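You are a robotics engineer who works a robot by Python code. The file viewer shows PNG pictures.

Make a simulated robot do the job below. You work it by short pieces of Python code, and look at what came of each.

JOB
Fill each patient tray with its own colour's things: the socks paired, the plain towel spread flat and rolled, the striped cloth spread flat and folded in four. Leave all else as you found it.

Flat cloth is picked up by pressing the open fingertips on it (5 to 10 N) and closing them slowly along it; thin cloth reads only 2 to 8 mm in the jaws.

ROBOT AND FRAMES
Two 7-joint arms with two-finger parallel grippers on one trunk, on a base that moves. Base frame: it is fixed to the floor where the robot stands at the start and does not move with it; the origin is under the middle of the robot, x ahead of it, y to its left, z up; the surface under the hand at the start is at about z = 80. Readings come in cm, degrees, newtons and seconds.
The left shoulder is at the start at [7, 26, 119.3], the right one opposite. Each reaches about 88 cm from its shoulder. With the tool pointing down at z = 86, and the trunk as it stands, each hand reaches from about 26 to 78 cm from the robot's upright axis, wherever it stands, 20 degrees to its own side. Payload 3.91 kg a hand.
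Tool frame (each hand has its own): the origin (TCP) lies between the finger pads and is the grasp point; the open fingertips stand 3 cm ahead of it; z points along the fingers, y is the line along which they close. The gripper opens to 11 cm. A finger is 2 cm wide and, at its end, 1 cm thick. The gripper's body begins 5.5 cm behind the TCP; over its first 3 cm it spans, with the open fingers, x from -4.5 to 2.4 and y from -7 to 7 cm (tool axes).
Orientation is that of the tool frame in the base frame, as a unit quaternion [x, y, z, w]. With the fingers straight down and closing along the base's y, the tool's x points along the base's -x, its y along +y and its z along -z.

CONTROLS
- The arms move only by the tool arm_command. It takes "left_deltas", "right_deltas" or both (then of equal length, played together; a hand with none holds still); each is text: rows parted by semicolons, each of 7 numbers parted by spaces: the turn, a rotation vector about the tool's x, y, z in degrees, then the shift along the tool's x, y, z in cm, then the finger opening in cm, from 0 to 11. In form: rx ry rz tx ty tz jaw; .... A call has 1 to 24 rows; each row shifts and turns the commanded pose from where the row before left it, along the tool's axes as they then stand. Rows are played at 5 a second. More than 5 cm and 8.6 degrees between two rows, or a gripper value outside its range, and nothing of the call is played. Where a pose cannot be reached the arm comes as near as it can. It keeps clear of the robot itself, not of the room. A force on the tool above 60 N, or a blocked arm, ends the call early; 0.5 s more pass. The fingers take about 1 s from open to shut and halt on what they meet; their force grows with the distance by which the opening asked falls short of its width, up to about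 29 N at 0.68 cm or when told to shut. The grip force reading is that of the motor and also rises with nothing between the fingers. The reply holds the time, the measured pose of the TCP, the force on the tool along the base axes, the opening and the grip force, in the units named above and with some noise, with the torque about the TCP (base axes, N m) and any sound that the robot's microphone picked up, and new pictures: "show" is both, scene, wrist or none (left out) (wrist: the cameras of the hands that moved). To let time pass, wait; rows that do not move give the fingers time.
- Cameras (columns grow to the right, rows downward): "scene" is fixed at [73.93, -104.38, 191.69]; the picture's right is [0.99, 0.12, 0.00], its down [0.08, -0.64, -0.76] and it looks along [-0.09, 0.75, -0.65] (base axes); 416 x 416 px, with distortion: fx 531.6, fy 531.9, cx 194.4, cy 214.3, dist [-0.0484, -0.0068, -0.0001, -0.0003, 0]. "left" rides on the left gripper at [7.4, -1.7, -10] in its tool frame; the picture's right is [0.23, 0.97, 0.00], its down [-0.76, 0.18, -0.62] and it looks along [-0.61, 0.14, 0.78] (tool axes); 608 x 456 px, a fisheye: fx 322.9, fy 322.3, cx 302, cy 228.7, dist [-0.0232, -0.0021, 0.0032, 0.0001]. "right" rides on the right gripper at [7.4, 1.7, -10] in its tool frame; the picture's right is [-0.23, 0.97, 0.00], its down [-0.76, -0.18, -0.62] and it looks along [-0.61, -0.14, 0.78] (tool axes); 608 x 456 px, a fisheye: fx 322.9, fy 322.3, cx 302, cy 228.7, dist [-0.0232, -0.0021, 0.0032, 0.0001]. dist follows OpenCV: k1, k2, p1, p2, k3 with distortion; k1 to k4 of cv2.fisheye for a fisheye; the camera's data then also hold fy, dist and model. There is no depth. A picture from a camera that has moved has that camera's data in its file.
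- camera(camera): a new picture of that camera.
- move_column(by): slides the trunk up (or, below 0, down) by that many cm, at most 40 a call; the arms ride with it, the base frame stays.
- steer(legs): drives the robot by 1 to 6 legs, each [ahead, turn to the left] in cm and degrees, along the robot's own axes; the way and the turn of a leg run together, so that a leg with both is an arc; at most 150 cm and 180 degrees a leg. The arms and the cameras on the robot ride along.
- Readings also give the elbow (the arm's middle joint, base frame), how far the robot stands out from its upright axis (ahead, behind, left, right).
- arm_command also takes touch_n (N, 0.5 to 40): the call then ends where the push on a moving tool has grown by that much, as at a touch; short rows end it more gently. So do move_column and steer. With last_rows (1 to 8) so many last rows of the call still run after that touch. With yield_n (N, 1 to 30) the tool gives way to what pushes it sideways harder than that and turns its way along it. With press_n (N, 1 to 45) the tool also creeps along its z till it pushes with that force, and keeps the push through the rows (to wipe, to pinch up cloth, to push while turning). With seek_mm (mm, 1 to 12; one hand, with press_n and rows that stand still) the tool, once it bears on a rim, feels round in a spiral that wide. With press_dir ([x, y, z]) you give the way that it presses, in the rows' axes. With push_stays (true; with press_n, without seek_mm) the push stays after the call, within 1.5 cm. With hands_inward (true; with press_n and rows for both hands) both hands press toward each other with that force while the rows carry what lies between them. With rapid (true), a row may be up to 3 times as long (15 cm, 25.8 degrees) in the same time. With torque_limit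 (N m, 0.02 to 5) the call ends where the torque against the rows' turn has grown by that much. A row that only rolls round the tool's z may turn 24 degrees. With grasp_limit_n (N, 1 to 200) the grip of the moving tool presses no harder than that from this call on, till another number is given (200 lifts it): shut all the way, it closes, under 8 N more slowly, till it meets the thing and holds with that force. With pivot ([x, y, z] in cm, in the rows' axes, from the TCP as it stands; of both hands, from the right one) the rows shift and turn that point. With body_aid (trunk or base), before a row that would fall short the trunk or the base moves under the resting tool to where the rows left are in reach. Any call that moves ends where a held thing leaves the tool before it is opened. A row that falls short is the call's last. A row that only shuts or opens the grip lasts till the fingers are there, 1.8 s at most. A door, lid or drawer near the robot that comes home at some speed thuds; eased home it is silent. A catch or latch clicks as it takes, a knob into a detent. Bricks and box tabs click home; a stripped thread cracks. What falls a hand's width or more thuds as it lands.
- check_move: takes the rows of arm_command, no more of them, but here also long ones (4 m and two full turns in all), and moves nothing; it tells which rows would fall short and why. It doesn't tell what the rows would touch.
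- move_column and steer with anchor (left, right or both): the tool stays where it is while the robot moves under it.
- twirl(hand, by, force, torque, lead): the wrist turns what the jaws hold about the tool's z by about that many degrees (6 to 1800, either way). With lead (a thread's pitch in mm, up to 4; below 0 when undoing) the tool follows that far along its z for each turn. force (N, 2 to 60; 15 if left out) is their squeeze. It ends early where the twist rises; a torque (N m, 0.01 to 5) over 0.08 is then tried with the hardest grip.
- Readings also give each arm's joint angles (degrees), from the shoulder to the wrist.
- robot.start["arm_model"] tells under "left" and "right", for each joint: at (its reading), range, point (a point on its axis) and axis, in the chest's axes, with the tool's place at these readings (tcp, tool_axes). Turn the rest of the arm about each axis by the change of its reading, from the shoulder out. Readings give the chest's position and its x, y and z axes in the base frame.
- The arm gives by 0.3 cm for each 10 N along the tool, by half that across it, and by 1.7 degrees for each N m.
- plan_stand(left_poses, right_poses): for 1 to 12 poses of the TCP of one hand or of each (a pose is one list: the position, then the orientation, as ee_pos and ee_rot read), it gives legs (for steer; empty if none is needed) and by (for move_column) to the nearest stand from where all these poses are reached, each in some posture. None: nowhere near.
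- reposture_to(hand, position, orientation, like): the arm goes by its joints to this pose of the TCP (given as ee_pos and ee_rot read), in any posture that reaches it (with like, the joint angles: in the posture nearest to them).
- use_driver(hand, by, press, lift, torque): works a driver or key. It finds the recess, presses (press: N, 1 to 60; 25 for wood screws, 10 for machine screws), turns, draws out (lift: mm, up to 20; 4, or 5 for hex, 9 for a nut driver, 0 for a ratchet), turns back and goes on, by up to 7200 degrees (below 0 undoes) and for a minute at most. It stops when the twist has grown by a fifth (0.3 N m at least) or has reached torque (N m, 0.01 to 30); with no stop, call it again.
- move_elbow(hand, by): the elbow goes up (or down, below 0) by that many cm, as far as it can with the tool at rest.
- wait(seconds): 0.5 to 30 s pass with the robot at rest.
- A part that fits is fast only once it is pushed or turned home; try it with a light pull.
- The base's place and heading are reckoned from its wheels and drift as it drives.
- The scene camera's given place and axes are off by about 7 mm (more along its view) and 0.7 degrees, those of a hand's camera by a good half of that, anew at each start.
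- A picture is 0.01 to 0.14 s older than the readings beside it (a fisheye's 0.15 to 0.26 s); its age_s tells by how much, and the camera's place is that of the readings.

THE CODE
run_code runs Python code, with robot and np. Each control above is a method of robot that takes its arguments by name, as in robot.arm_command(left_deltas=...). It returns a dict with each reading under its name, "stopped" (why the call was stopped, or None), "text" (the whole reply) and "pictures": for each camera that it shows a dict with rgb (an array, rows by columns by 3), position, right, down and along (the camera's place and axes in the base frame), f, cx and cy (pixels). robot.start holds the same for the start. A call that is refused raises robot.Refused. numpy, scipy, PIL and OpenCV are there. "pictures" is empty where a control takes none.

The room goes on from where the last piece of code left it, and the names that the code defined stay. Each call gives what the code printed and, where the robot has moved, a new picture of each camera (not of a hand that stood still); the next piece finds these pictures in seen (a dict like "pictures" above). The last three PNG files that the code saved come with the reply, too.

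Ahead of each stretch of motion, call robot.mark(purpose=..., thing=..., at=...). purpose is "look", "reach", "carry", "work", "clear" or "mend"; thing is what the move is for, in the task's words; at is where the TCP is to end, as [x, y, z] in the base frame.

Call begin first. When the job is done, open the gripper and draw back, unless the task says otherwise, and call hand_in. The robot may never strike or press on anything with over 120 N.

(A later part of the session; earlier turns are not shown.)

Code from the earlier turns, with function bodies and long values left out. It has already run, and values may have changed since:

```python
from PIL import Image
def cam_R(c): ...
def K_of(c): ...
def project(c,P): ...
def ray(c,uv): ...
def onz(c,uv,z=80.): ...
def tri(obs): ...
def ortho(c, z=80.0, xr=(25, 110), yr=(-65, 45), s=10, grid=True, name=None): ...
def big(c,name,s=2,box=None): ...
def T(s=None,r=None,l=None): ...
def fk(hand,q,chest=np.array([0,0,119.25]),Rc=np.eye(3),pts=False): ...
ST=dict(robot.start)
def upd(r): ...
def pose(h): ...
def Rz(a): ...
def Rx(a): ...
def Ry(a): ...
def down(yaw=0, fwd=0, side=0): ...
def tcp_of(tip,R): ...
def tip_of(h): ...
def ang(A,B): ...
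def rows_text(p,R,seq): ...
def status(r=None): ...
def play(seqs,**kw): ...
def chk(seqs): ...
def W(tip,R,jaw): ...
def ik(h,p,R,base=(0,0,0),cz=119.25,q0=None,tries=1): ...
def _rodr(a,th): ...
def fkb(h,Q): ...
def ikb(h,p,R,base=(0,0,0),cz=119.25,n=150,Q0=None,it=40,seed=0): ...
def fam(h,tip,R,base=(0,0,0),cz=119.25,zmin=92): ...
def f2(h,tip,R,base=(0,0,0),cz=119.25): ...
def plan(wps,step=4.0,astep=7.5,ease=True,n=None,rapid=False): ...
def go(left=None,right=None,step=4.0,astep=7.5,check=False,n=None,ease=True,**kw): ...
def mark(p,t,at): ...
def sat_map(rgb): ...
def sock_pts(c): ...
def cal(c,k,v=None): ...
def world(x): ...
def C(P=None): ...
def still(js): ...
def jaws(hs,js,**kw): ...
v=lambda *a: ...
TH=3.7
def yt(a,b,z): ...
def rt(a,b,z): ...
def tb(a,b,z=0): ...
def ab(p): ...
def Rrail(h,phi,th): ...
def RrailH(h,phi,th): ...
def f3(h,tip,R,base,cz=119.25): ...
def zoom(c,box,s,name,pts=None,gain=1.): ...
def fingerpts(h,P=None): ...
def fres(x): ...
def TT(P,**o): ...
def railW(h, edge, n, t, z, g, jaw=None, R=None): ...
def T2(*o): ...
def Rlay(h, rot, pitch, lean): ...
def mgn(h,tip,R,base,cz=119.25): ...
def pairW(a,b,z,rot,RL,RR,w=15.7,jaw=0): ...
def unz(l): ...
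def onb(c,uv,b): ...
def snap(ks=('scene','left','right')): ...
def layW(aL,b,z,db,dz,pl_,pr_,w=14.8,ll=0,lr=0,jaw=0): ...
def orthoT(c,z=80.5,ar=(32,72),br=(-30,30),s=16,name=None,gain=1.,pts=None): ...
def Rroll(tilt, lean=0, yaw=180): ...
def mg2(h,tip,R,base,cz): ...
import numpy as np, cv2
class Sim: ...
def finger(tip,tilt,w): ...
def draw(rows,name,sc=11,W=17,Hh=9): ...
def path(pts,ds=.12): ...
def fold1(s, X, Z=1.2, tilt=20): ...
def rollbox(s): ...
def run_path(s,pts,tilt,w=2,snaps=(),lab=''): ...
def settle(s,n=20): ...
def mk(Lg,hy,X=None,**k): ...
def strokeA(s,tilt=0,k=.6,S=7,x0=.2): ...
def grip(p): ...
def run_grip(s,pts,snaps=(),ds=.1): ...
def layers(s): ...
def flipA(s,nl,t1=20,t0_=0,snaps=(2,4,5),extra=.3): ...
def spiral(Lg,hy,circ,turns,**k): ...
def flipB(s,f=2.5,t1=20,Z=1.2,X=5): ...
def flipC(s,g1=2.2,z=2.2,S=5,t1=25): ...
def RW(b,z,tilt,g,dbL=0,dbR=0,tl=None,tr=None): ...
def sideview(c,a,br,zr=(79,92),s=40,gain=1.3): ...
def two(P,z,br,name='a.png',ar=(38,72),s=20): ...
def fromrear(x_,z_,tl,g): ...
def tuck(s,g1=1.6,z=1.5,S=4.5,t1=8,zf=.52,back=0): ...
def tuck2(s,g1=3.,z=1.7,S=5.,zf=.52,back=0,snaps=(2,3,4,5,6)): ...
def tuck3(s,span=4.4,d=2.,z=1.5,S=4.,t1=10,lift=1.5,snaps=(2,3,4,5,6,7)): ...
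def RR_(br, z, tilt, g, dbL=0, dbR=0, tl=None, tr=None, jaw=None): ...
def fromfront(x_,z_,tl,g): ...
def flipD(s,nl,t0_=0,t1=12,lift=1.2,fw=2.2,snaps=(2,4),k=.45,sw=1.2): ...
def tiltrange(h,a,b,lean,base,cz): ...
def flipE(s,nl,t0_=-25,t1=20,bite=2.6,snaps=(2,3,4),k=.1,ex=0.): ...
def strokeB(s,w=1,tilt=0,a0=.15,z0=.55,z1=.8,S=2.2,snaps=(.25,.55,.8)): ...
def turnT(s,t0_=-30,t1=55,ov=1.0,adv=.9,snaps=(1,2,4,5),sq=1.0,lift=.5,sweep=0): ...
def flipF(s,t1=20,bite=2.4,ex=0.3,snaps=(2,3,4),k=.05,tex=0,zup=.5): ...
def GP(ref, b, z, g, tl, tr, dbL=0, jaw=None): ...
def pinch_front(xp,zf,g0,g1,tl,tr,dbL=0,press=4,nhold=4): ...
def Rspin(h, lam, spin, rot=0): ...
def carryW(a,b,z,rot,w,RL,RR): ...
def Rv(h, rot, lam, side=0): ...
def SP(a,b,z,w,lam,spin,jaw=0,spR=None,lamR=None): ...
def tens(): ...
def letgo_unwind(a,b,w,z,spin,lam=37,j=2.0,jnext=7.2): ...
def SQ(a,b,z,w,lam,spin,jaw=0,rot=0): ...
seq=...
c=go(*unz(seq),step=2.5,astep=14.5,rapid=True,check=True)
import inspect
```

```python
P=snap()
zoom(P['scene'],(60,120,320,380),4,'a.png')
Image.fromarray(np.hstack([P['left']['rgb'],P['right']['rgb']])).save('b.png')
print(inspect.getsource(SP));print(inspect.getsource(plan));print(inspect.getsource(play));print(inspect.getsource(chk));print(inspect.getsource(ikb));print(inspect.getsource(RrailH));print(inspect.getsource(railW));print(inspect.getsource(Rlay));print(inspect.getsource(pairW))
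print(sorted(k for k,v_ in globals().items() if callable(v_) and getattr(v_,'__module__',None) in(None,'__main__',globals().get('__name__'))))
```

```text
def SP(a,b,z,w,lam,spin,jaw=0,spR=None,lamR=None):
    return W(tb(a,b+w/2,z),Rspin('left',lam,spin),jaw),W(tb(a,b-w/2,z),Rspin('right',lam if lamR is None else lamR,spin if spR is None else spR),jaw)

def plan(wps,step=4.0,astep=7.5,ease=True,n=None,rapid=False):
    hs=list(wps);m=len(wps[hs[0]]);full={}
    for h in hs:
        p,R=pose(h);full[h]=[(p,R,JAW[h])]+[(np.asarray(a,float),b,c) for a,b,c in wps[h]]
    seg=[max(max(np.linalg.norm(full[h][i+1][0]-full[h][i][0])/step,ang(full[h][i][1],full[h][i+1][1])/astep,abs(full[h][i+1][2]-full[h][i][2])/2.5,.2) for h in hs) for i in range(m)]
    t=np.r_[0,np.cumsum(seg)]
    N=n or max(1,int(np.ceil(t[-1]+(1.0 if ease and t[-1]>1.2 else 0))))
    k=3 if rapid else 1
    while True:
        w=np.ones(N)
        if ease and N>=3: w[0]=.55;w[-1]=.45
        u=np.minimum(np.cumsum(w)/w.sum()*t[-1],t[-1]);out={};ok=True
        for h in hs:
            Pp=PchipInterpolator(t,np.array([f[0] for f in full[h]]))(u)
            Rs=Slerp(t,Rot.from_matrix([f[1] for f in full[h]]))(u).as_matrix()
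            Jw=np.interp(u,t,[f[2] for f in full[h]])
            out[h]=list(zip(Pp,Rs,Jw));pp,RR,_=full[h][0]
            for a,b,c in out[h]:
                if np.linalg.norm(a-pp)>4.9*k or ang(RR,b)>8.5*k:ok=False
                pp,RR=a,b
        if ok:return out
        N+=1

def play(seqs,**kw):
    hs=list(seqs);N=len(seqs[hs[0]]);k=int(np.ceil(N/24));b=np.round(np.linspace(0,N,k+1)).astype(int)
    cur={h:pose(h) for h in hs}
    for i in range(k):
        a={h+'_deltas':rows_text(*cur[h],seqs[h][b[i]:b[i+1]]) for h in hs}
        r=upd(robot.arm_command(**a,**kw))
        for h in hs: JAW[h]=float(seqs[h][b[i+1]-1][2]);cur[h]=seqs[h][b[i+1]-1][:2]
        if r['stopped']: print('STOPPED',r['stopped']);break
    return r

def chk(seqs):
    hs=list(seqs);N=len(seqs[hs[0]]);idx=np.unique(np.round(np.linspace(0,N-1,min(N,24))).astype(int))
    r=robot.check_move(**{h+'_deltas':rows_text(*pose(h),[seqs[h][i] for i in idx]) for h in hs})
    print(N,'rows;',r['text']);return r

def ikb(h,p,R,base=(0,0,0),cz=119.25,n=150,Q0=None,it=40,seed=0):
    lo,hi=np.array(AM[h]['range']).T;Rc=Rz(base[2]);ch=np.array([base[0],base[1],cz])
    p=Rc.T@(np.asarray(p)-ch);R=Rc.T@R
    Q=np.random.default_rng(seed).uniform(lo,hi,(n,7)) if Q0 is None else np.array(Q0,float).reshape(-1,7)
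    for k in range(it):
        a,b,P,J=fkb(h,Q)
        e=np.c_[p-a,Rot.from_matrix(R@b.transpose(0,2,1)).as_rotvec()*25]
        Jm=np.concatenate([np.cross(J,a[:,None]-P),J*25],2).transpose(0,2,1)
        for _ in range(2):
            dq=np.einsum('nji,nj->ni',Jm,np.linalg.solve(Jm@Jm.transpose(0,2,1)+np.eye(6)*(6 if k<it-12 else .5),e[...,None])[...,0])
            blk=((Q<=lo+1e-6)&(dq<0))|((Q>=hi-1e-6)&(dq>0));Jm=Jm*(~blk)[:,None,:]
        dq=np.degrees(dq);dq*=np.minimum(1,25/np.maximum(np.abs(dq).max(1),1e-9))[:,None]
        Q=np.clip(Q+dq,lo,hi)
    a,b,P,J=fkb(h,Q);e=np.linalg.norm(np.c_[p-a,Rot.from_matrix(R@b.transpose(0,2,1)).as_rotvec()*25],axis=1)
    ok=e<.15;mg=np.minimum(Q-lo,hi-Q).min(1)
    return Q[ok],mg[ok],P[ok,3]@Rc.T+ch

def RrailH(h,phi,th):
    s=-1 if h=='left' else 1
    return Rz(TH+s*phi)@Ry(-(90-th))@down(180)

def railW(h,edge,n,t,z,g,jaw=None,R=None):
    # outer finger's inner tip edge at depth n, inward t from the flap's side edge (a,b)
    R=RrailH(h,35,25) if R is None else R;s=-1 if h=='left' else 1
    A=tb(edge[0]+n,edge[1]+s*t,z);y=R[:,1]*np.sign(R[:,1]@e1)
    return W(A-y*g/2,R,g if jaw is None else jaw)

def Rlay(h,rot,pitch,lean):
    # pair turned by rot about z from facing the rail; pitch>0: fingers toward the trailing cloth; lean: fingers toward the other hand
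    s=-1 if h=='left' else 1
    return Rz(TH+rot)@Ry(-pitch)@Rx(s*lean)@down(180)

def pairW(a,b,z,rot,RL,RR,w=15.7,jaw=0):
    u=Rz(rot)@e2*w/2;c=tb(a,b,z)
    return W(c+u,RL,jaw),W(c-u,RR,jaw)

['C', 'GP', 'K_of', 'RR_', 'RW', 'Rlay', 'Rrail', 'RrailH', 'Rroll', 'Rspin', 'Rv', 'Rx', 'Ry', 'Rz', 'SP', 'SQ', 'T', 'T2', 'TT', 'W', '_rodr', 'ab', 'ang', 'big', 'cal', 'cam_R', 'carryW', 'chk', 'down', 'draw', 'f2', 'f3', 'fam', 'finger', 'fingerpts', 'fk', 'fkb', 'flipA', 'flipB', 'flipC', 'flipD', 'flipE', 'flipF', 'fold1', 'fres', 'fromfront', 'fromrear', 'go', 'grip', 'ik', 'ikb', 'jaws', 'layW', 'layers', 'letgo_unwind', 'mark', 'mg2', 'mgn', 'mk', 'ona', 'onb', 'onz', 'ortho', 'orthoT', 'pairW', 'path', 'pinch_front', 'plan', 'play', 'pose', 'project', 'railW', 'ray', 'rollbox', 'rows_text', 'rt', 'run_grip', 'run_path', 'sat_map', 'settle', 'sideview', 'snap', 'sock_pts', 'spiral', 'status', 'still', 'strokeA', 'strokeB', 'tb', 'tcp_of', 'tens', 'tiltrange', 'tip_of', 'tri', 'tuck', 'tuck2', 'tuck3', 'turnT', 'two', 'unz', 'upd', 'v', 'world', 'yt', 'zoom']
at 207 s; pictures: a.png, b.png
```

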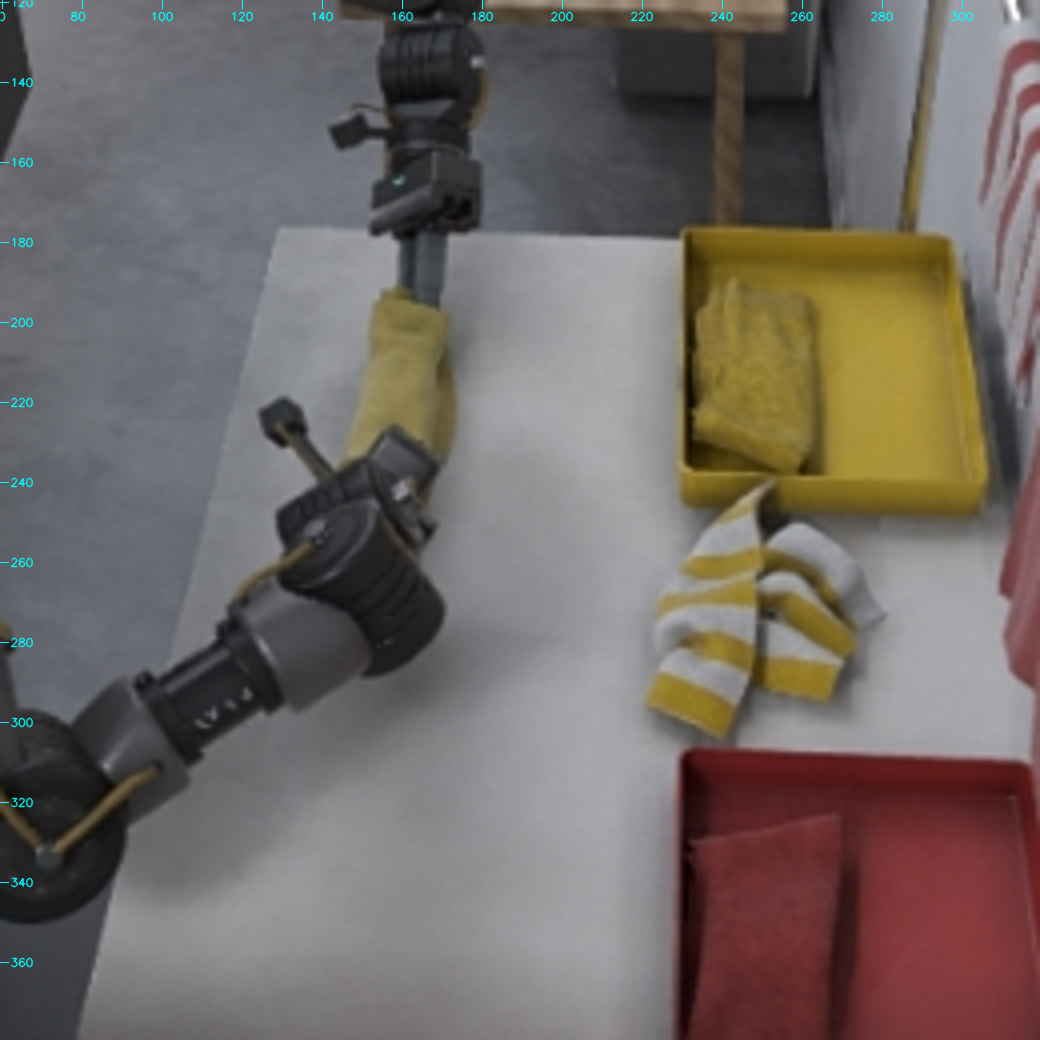

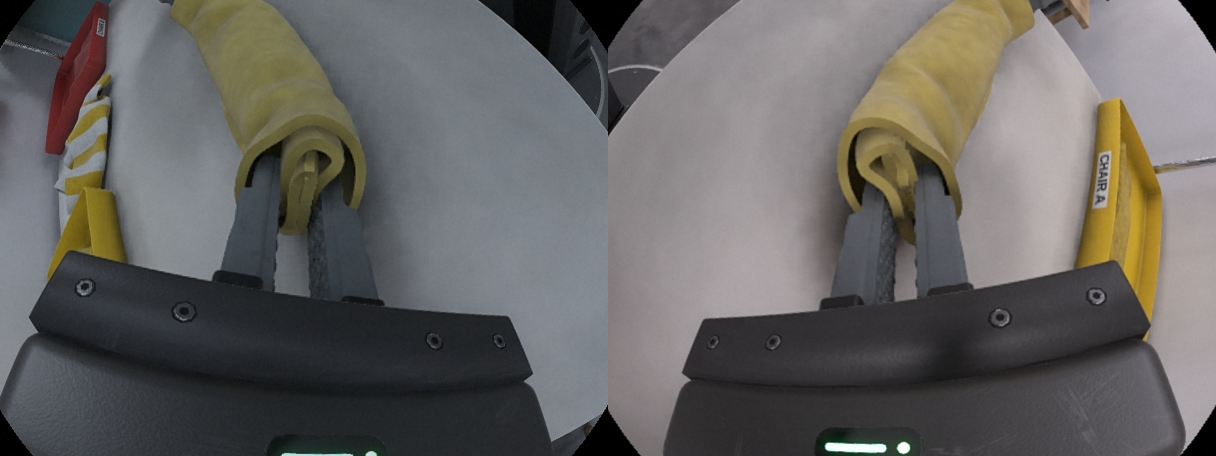

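```python
def SPj(a,b,z,w,lam,spin,jl,jr):
    l,r=SP(a,b,z,w,lam,spin,0);return (l[0],l[1],jl),(r[0],r[1],jr)
s1=[SPj(50.0,14,82.7,19.7,37,308,2.0,1.8),SPj(50.3,14,83.0,24.7,37,308,2.0,1.8),SPj(50.3,14,85.5,29,37,298,2.0,1.8)]
c=go(*unz(s1),step=1.5,check=True)
if 'every row' in c['text']:
    mark('clear','yellow plain towel',pose('left')[0]+v(0,5,2))
    go(*unz(s1),step=1.3);status()
P=snap()
zoom(P['scene'],(60,120,320,380),4,'a.png')
two(P,82.5,(-6,34),'b.png',ar=(36,66),s=14)
```

```text
6 rows; every row is in reach
left tip [48.3  31.7  85.43] gap 2.02 F [-0.6, -1.8, -1.0] gripF 0.6 q [21.9, 56.3, -32.4, 96.9, -70.2, 19.0, 136.8]
right tip [50.28  2.77 85.48] gap 1.79 F [0.6, 0.0, 0.4] gripF 0.1 q [23.0, 24.9, -36.7, 109.7, -70.4, -17.6, 159.0]
t 209.1 stopped None base [10.76, -0.17, 5.3] chest z 127.22
at 209 s; pictures: scene, right, left, a.png, b.png
```

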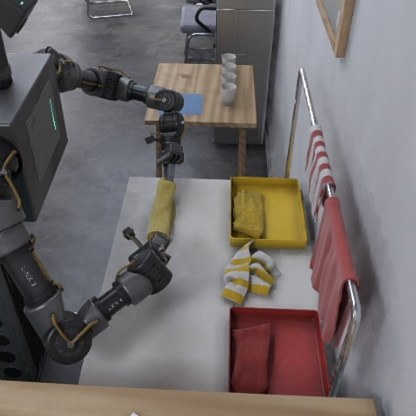

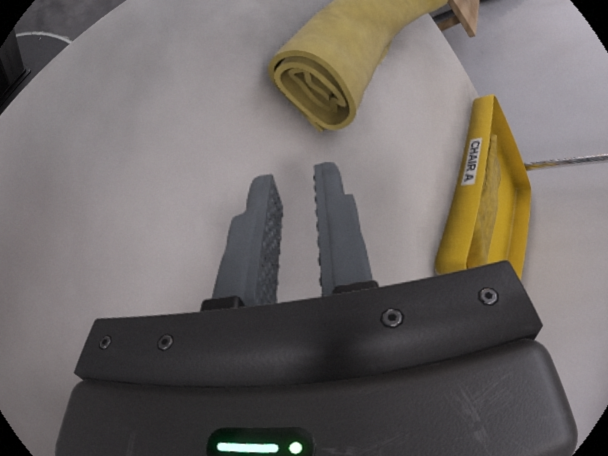

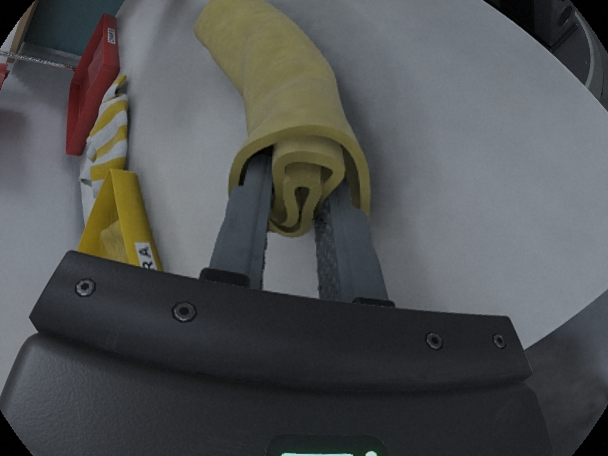

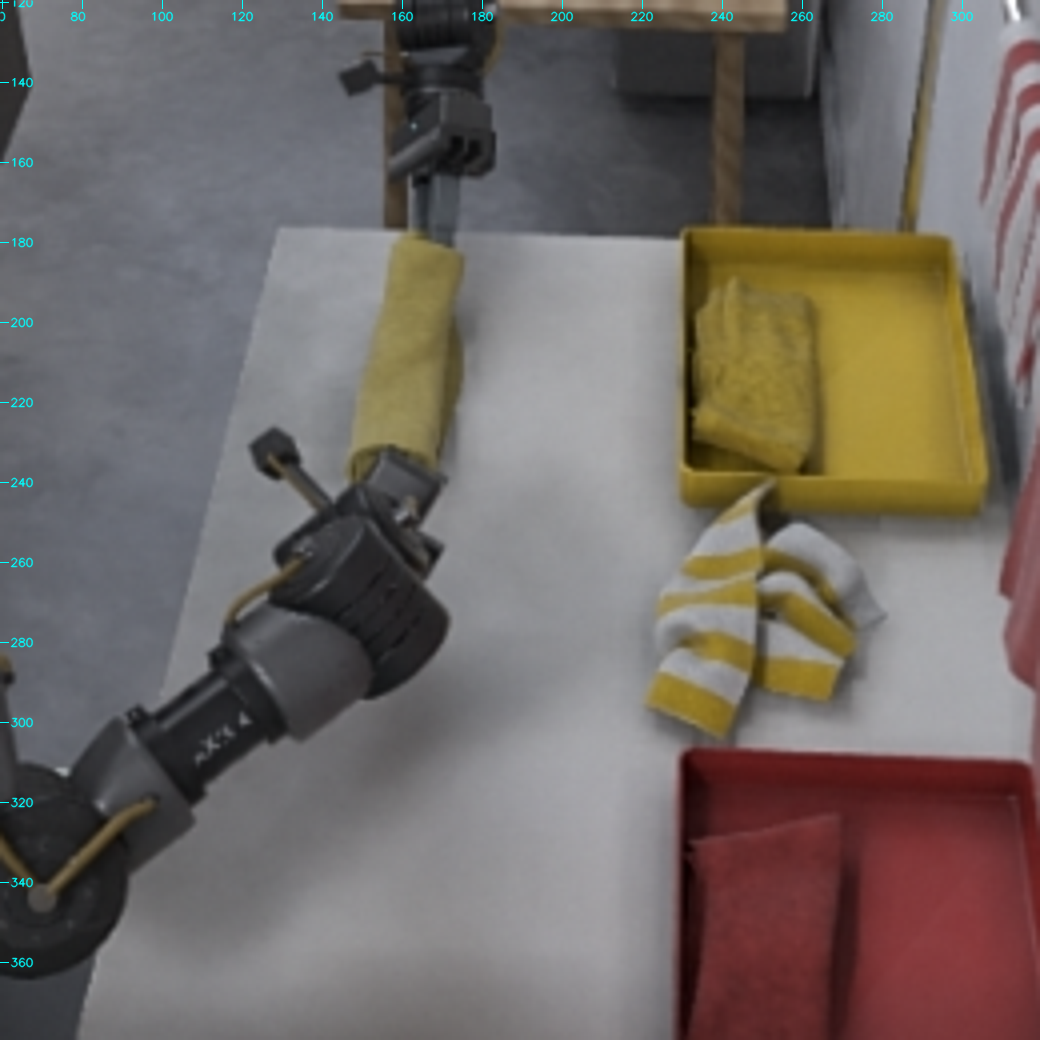

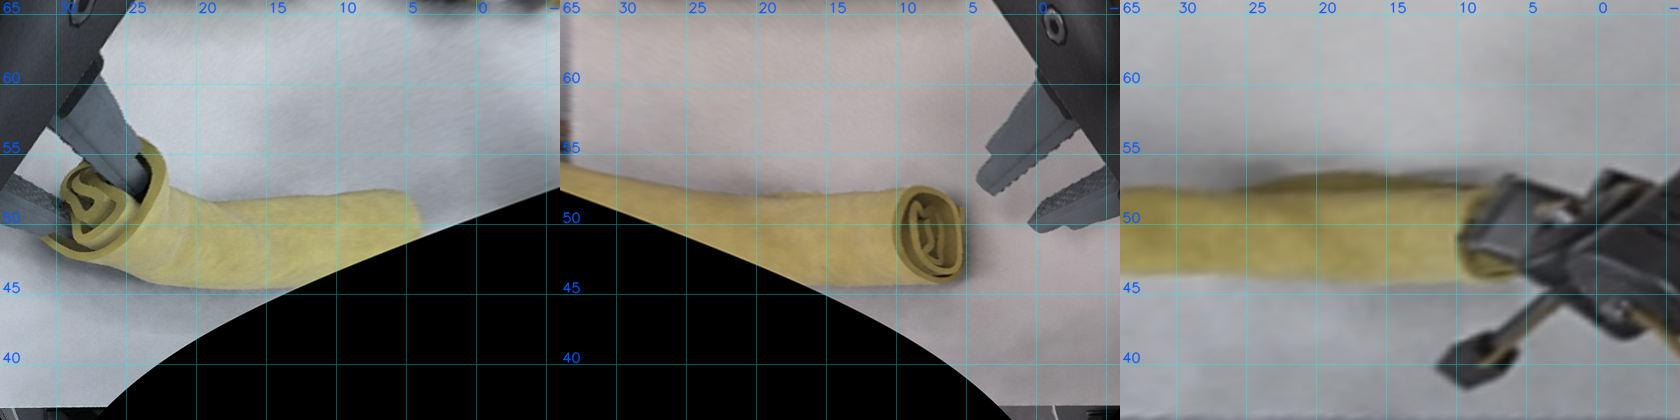

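```python
RL=Rspin('left',37,300)
w1=[W(tb(50.3,28.6,83.2),RL,3.3),W(tb(50.3,28.8,83.0),RL,3.3),W(tb(50.3,29.3,82.9),RL,2.4),W(tb(50.3,29.8,82.9),RL,2.4),W(tb(50.3,33.8,83.3),RL,2.4)]
c=go(w1,step=1.5,check=True)
if 'every row' in c['text']:
    mark('mend','yellow plain towel',w1[-1][0])
    go(w1[:2],n=3,ease=False);go(w1[2:4],n=3,ease=False);go(w1[4:],n=2,ease=False);status()
P=snap()
zoom(P['scene'],(60,120,320,380),4,'a.png')
two(P,82.5,(0,40),'b.png',ar=(36,66),s=14)
```

```text
7 rows; every row is in reach
left tip [47.99 37.08 83.34] gap 2.27 F [-0.9, -1.9, -0.9] gripF 1.1 q [25.6, 59.4, -39.6, 85.9, -70.2, 26.1, 128.0]
right tip [50.29  2.8  85.46] gap 1.79 F [0.6, -0.2, -0.1] gripF 0.1 q [22.9, 24.8, -36.7, 109.6, -70.4, -17.6, 158.9]
t 212.2 stopped None base [10.76, -0.17, 5.3] chest z 127.23
at 212 s; pictures: scene, left, a.png, b.png
```

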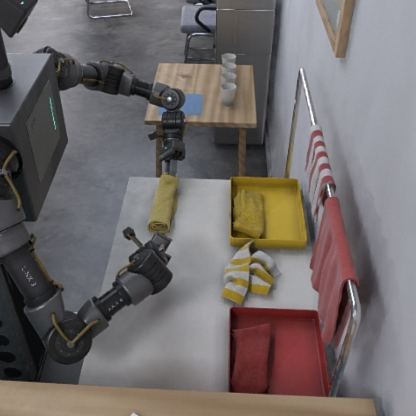

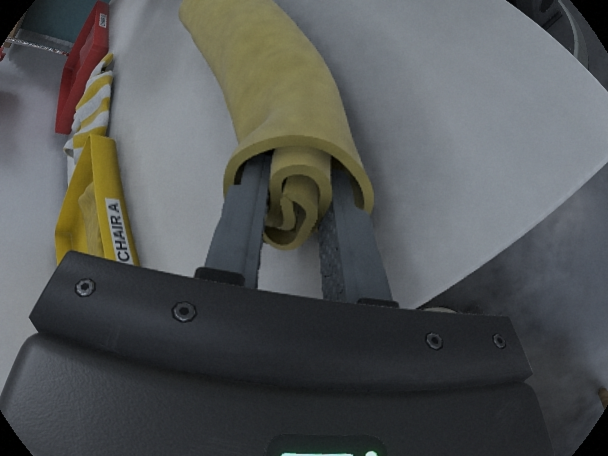

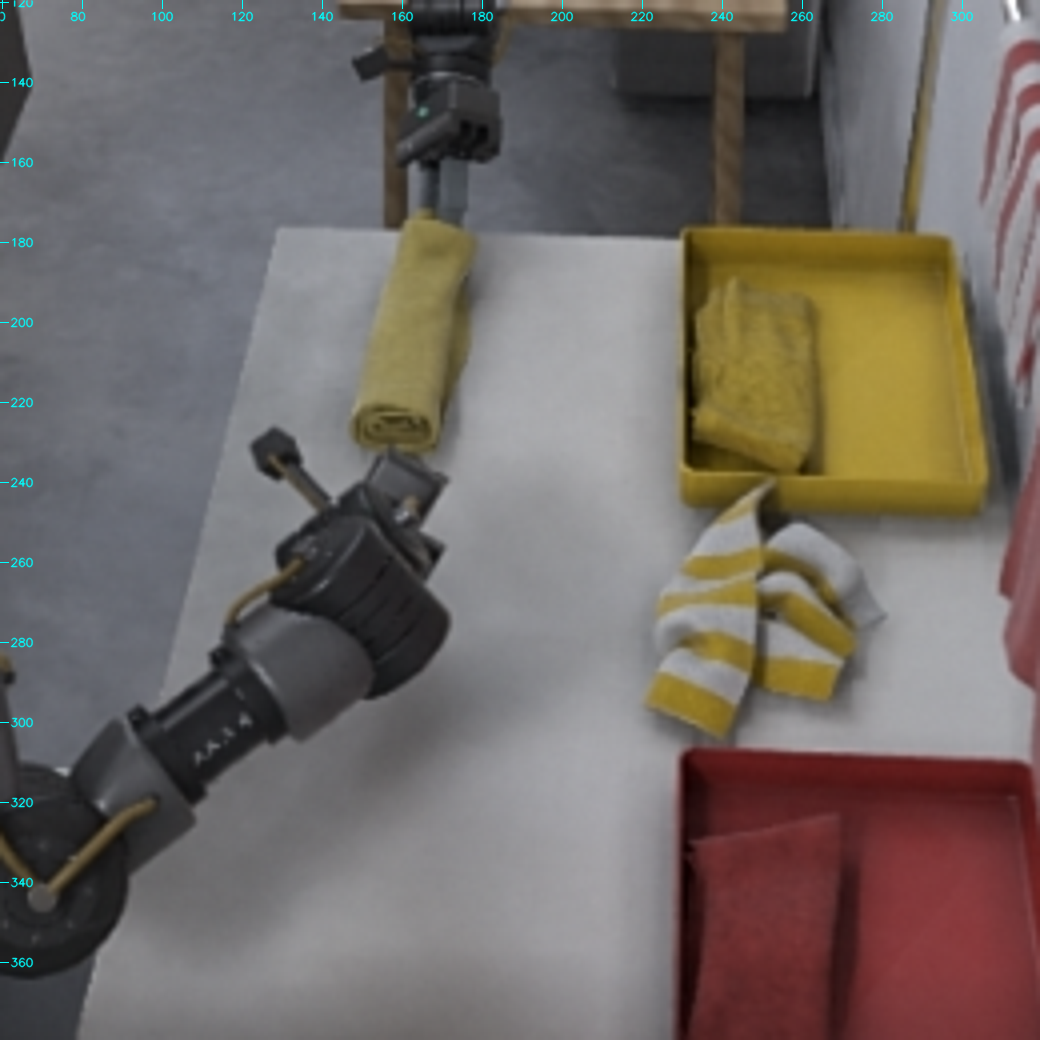

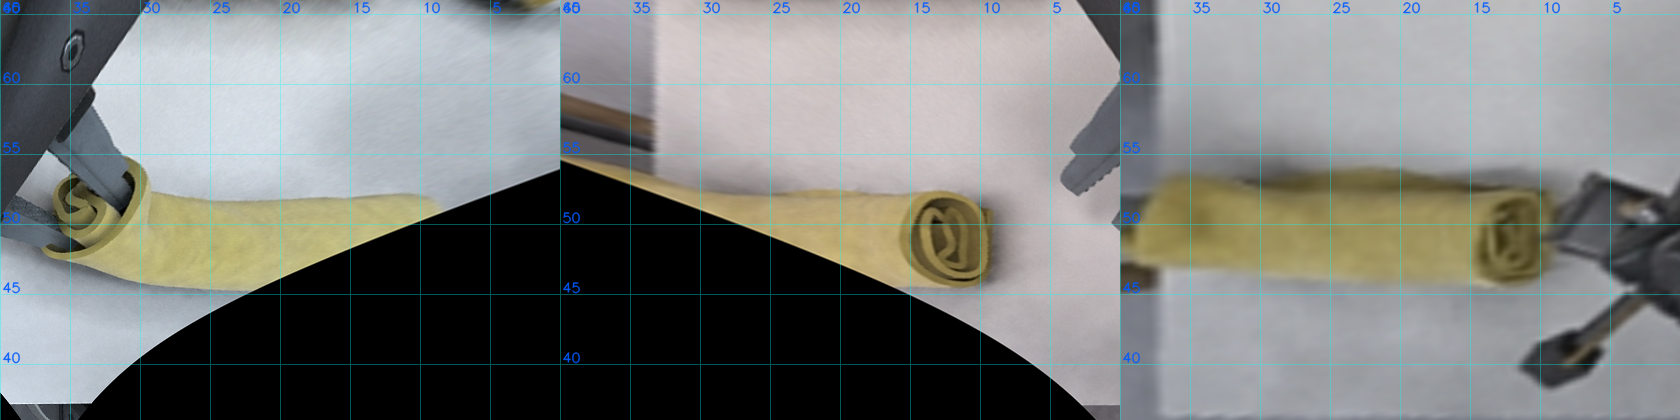

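```python
base=tuple(ST['robot x, y, heading'])
def best(h,tip,R,base,cz):
    Q,mg,E=ikb(h,tcp_of(tip,R),R,base,cz,n=60)
    if not len(Q):return None
    i=np.argmax(mg);return int(mg[i]),np.round(Q[i]).astype(int).tolist(),ab(E[i]).round().tolist()
for cz in(127.3,119.3,112):
  for bs in(base,(base[0]+4,base[1],base[2]),(base[0]+4,base[1]+1,20)):
    for lam,side in((50,25),(40,30),(60,35)):
        print(cz,bs,lam,side,best('right',tb(88.3,22,82),Rv('right',0,lam,side),bs,cz))
print()
for cz in(127.3,119.3):
    for lam,side in((90,25),(90,35),(75,30),(105,30)):
        print('L',cz,lam,side,best('left',tb(88.3,22,82),Rv('left',0,lam,side),base,cz),best('left',tb(49.5,24,80.7),Rv('left',0,lam,side-25),base,cz))
print(Rv('right',0,50,25)[:,2],Rv('left',0,90,25)[:,2])
```

```text
127.3 (10.76, -0.17, 5.3) 50 25 None
127.3 (10.76, -0.17, 5.3) 40 30 None
127.3 (10.76, -0.17, 5.3) 60 35 None
127.3 (14.76, -0.17, 5.3) 50 25 None
127.3 (14.76, -0.17, 5.3) 40 30 None
127.3 (14.76, -0.17, 5.3) 60 35 None
127.3 (14.76, 0.83, 20) 50 25 (21, [69, -1, -109, 29, -17, 12, -130], [61.0, -10.0, 113.0])
127.3 (14.76, 0.83, 20) 40 30 (24, [65, 2, -111, 29, -2, 17, -132], [61.0, -12.0, 111.0])
127.3 (14.76, 0.83, 20) 60 35 (23, [69, 0, -103, 40, -21, -12, -139], [62.0, -10.0, 113.0])
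119.3 (10.76, -0.17, 5.3) 50 25 None
119.3 (10.76, -0.17, 5.3) 40 30 None
119.3 (10.76, -0.17, 5.3) 60 35 None
119.3 (14.76, -0.17, 5.3) 50 25 None
119.3 (14.76, -0.17, 5.3) 40 30 None
119.3 (14.76, -0.17, 5.3) 60 35 None
119.3 (14.76, 0.83, 20) 50 25 (30, [76, 7, -100, 48, -27, 2, -131], [64.0, -14.0, 110.0])
119.3 (14.76, 0.83, 20) 40 30 (34, [73, 11, -103, 51, -12, 6, -135], [64.0, -17.0, 108.0])
119.3 (14.76, 0.83, 20) 60 35 (29, [72, 6, -88, 54, -33, -22, -143], [64.0, -14.0, 108.0])
112 (10.76, -0.17, 5.3) 50 25 None
112 (10.76, -0.17, 5.3) 40 30 None
112 (10.76, -0.17, 5.3) 60 35 None
112 (14.76, -0.17, 5.3) 50 25 None
112 (14.76, -0.17, 5.3) 40 30 None
112 (14.76, -0.17, 5.3) 60 35 None
112 (14.76, 0.83, 20) 50 25 (33, [81, 10, -92, 56, -36, -2, -130], [66.0, -16.0, 106.0])
112 (14.76, 0.83, 20) 40 30 (36, [84, 14, -110, 62, -12, 3, -124], [66.0, -19.0, 107.0])
112 (14.76, 0.83, 20) 60 35 (31, [79, 8, -87, 61, -41, -23, -135], [65.0, -15.0, 105.0])

L 127.3 90 25 (27, [56, 4, -24, 31, -30, -55, 132], [50.0, 28.0, 109.0]) (15, [77, 35, -111, 116, -69, -22, -103], [48.0, 46.0, 119.0])
L 127.3 90 35 (30, [47, 8, -26, 49, -22, -54, 131], [46.0, 30.0, 103.0]) (15, [75, 36, -112, 123, -68, -37, -98], [47.0, 46.0, 118.0])
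L 127.3 75 30 (25, [58, 11, -30, 27, -45, -32, 143], [50.0, 32.0, 110.0]) (24, [80, 47, -121, 120, -42, -21, -121], [43.0, 52.0, 121.0])
L 127.3 105 30 (26, [55, 3, -43, 37, -17, -61, 141], [49.0, 26.0, 108.0]) (14, [86, 15, -131, 117, -70, -24, -78], [54.0, 34.0, 123.0])
L 119.3 90 25 (27, [87, 9, -119, 42, -47, 4, -140], [55.0, 29.0, 116.0]) (17, [99, 31, -128, 127, -58, -12, -92], [50.0, 44.0, 123.0])
L 119.3 90 35 (24, [89, 15, -123, 59, -37, -11, -132], [54.0, 34.0, 117.0]) (10, [102, 27, -136, 134, -53, -28, -86], [51.0, 42.0, 124.0])
L 119.3 75 30 (30, [55, 9, -7, 44, -53, -56, 139], [49.0, 32.0, 100.0]) (14, [80, 52, -101, 129, -62, -17, -111], [41.0, 54.0, 114.0])
L 119.3 105 30 (26, [52, 4, -31, 54, -7, -78, 123], [49.0, 27.0, 98.0]) (7, [96, 17, -125, 128, -76, -16, -72], [54.0, 35.0, 121.0])
[ 0.281589    0.66233977 -0.69427204] [ 0.42173736  0.02727253 -0.90630779]
at 212 s; pictures: none, as the robot has not moved
```

```python
RR=Rspin('right',40,292)
y=RR[:,1]*np.sign(-RR[2,1]);print('lower finger dir',ab(y))
off=y*1.4
r1=[W(tb(49.2,8,85.6)-off,RR,1.8),W(tb(49.2,17,84.6)-off,RR,1.8)]
r2=[W(tb(49.2,17.5,82.2)-off,RR,1.8)]
c=go(None,r1+r2,check=True)
if 'every row' in c['text']:
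    mark('mend','yellow plain towel',r2[-1][0])
    go(None,r1);go(None,r2,step=.8,touch_n=2.5,ease=False);status()
    P=snap()
    zoom(P['scene'],(60,120,320,380),4,'a.png')
```

```text
lower finger dir [-0.37 -0.6  -0.71]
7 rows; every row is in reach
STOPPED stopped in row 4 (right hand): the force on the tool changed by as much as was asked; the commanded pose now lies on the row's line, as far along as the tool got
left tip [47.99 37.02 83.33] gap 2.27 F [-0.8, -1.8, -0.7] gripF 0.4 q [25.6, 59.3, -39.6, 85.9, -70.2, 25.9, 128.1]
right tip [48.42 21.34 83.99] gap 1.77 F [0.6, 0.2, 1.6] gripF 0.0 q [28.6, 1.2, -50.0, 91.4, -61.0, -34.6, 148.6]
t 215.6 stopped stopped in row 4 (right hand): the force on the tool changed by as much as was asked; the commanded pose now lies on the row's line, as far along as the tool got base [10.76, -0.17, 5.3] chest z 127.23
at 216 s; pictures: scene, right, a.png
```

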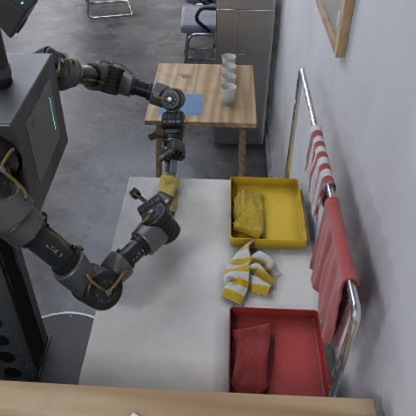

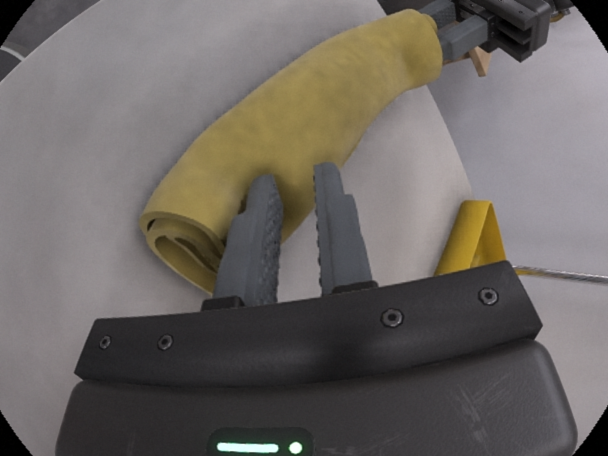

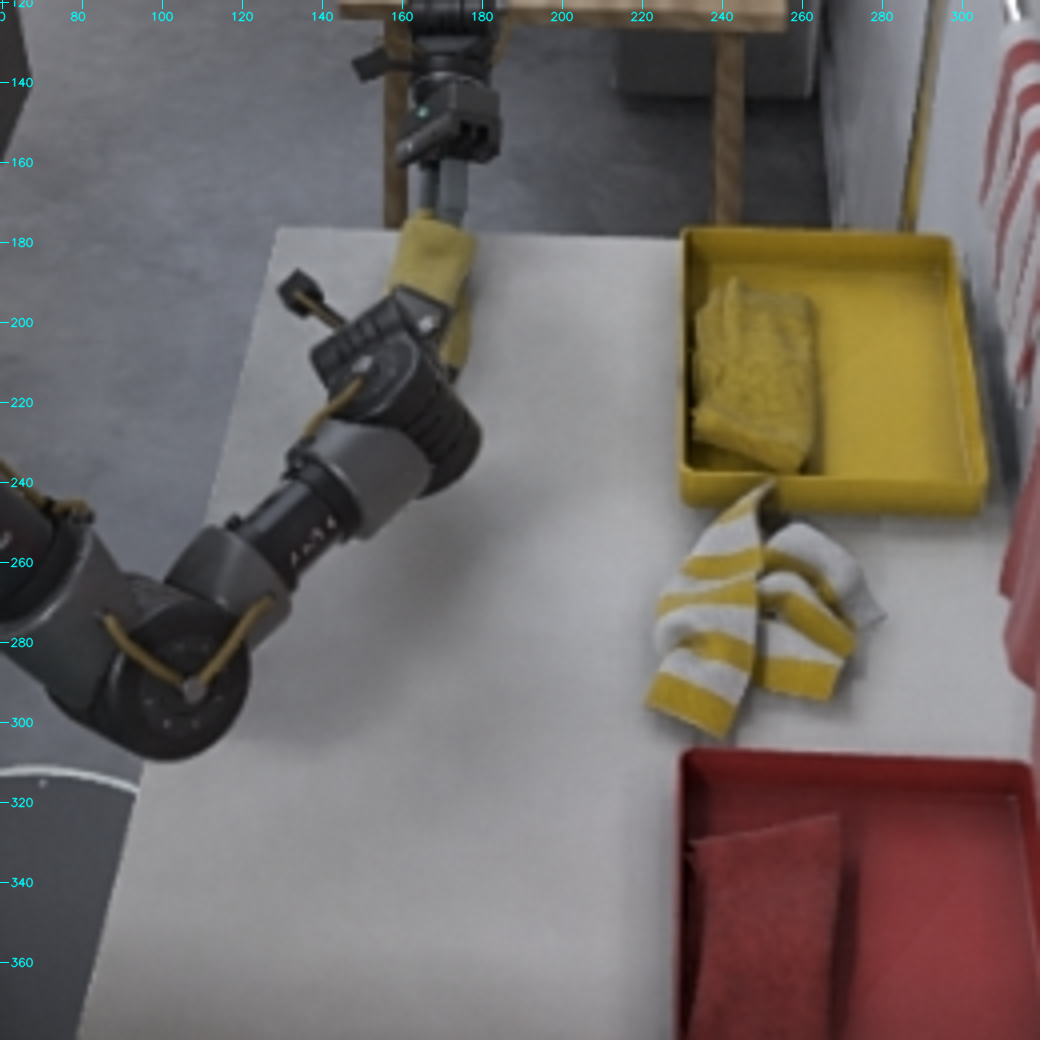

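```python
w1=[W(tb(50.3,34.8,83.3),RL,2.9),W(tb(50.3,37.2,83.8),RL,2.9),W(tb(50.3,39.5,85.5),Rspin('left',37,294),2.9)]
c=go(w1,step=1.5,check=True)
if 'every row' in c['text']:
    mark('clear','yellow plain towel',w1[-1][0])
    go(w1,step=1.3);status()
P=snap()
zoom(P['scene'],(60,120,320,380),4,'a.png')
two(P,82.5,(2,42),'b.png',ar=(36,66),s=14)
```

```text
6 rows; every row is in reach
left tip [47.68 42.7  85.53] gap 2.89 F [-0.6, -1.6, -0.6] gripF 0.0 q [34.6, 65.5, -50.9, 80.3, -70.1, 35.3, 117.6]
right tip [48.41 21.34 84.01] gap 1.77 F [0.6, -0.1, 1.3] gripF 0.1 q [28.6, 1.2, -50.0, 91.4, -61.0, -34.6, 148.7]
t 217.0 stopped None base [10.76, -0.17, 5.3] chest z 127.23
at 217 s; pictures: scene, left, a.png, b.png
```

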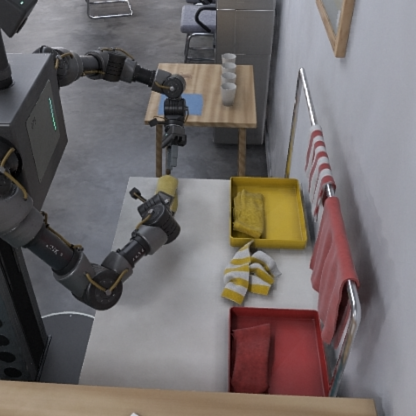

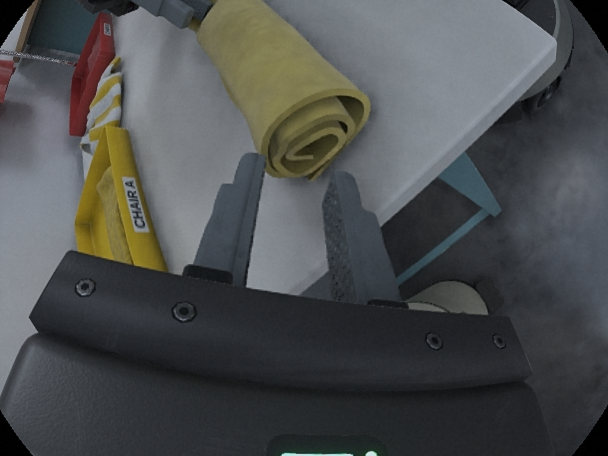

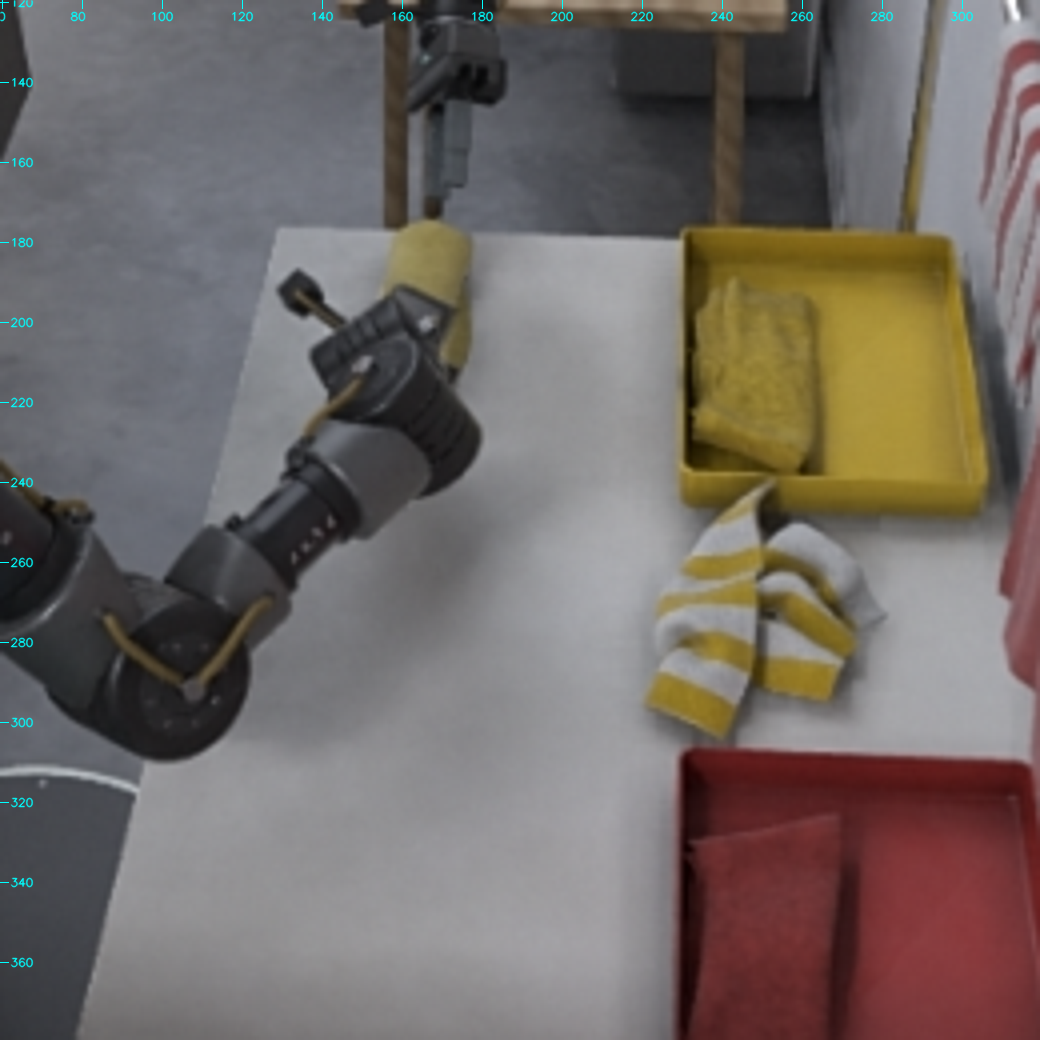

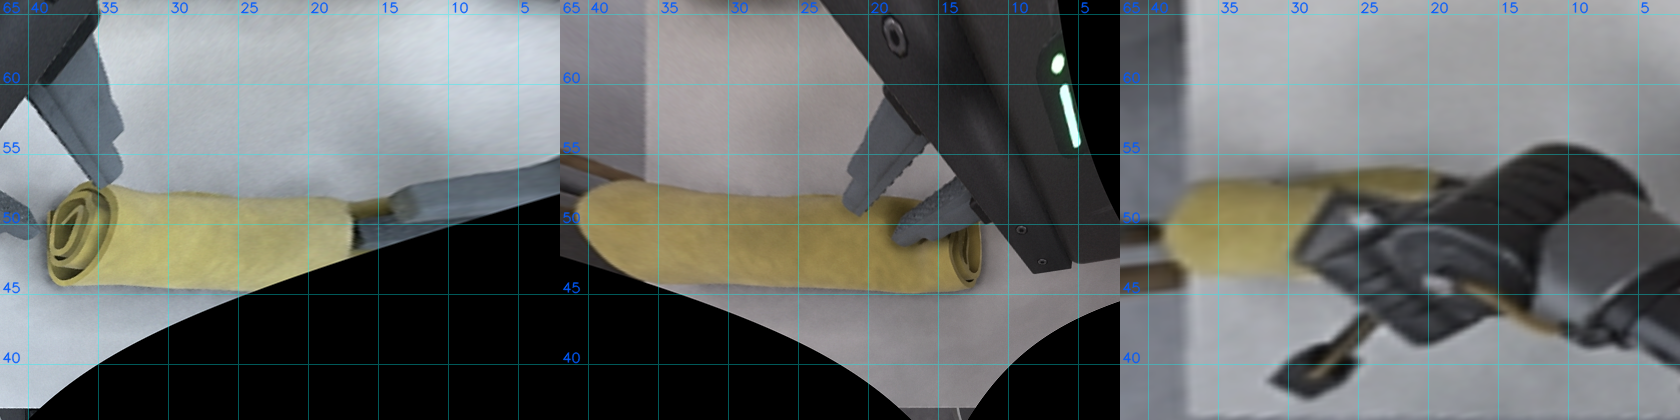

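```python
def Rm(h,lam,side,spin=180,rot=0):
    return Rz(TH+rot)@Ry(-side)@Rz(-TH-rot)@Rspin(h,lam,spin,rot)
for cz in(127.3,):
    for lam,side in((90,10),(90,15),(90,20),(90,25),(80,20)):
        print('L',cz,lam,side,best('left',tb(88.3,22.2,81.2),Rm('left',lam,side),base,cz))
    for lam,side in((90,0),(80,0),(70,0),(80,8)):
        print('L pick',lam,side,best('left',tb(49.3,25,80.7),Rm('left',lam,side),base,cz))
acc=np.mean([robot.camera(camera='scene')['pictures']['scene']['rgb'].astype(float) for i in range(6)],0)
Sm=dict(P['scene']);Sm['rgb']=acc.astype(np.uint8)
zoom(Sm,(210,230,295,315),11,'a.png',gain=1.2)
orthoT(Sm,81.2,(62,92),(-20,12),30,'b.png',gain=1.2)
zoom(P['left'],(50,30,170,190),6,'c.png',gain=1.5)
```

```text
L 127.3 90 10 None
L 127.3 90 15 None
L 127.3 90 20 (19, [59, -3, -4, 22, -1, -60, -85], [51.0, 24.0, 110.0])
L 127.3 90 25 (26, [57, 4, -24, 29, -28, -53, -49], [50.0, 28.0, 109.0])
L 127.3 80 20 (16, [60, -3, 12, 19, -1, -59, -99], [51.0, 25.0, 111.0])
L pick 90 0 (23, [83, 34, -122, 117, -60, -21, 77], [49.0, 45.0, 122.0])
L pick 80 0 (25, [82, 43, -121, 117, -49, -17, 65], [45.0, 50.0, 122.0])
L pick 70 0 (29, [68, 53, -101, 115, -51, -12, 51], [39.0, 54.0, 117.0])
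L pick 80 8 (22, [71, 48, -107, 122, -55, -30, 61], [42.0, 52.0, 118.0])
at 217 s; pictures: a.png, b.png, c.png
```

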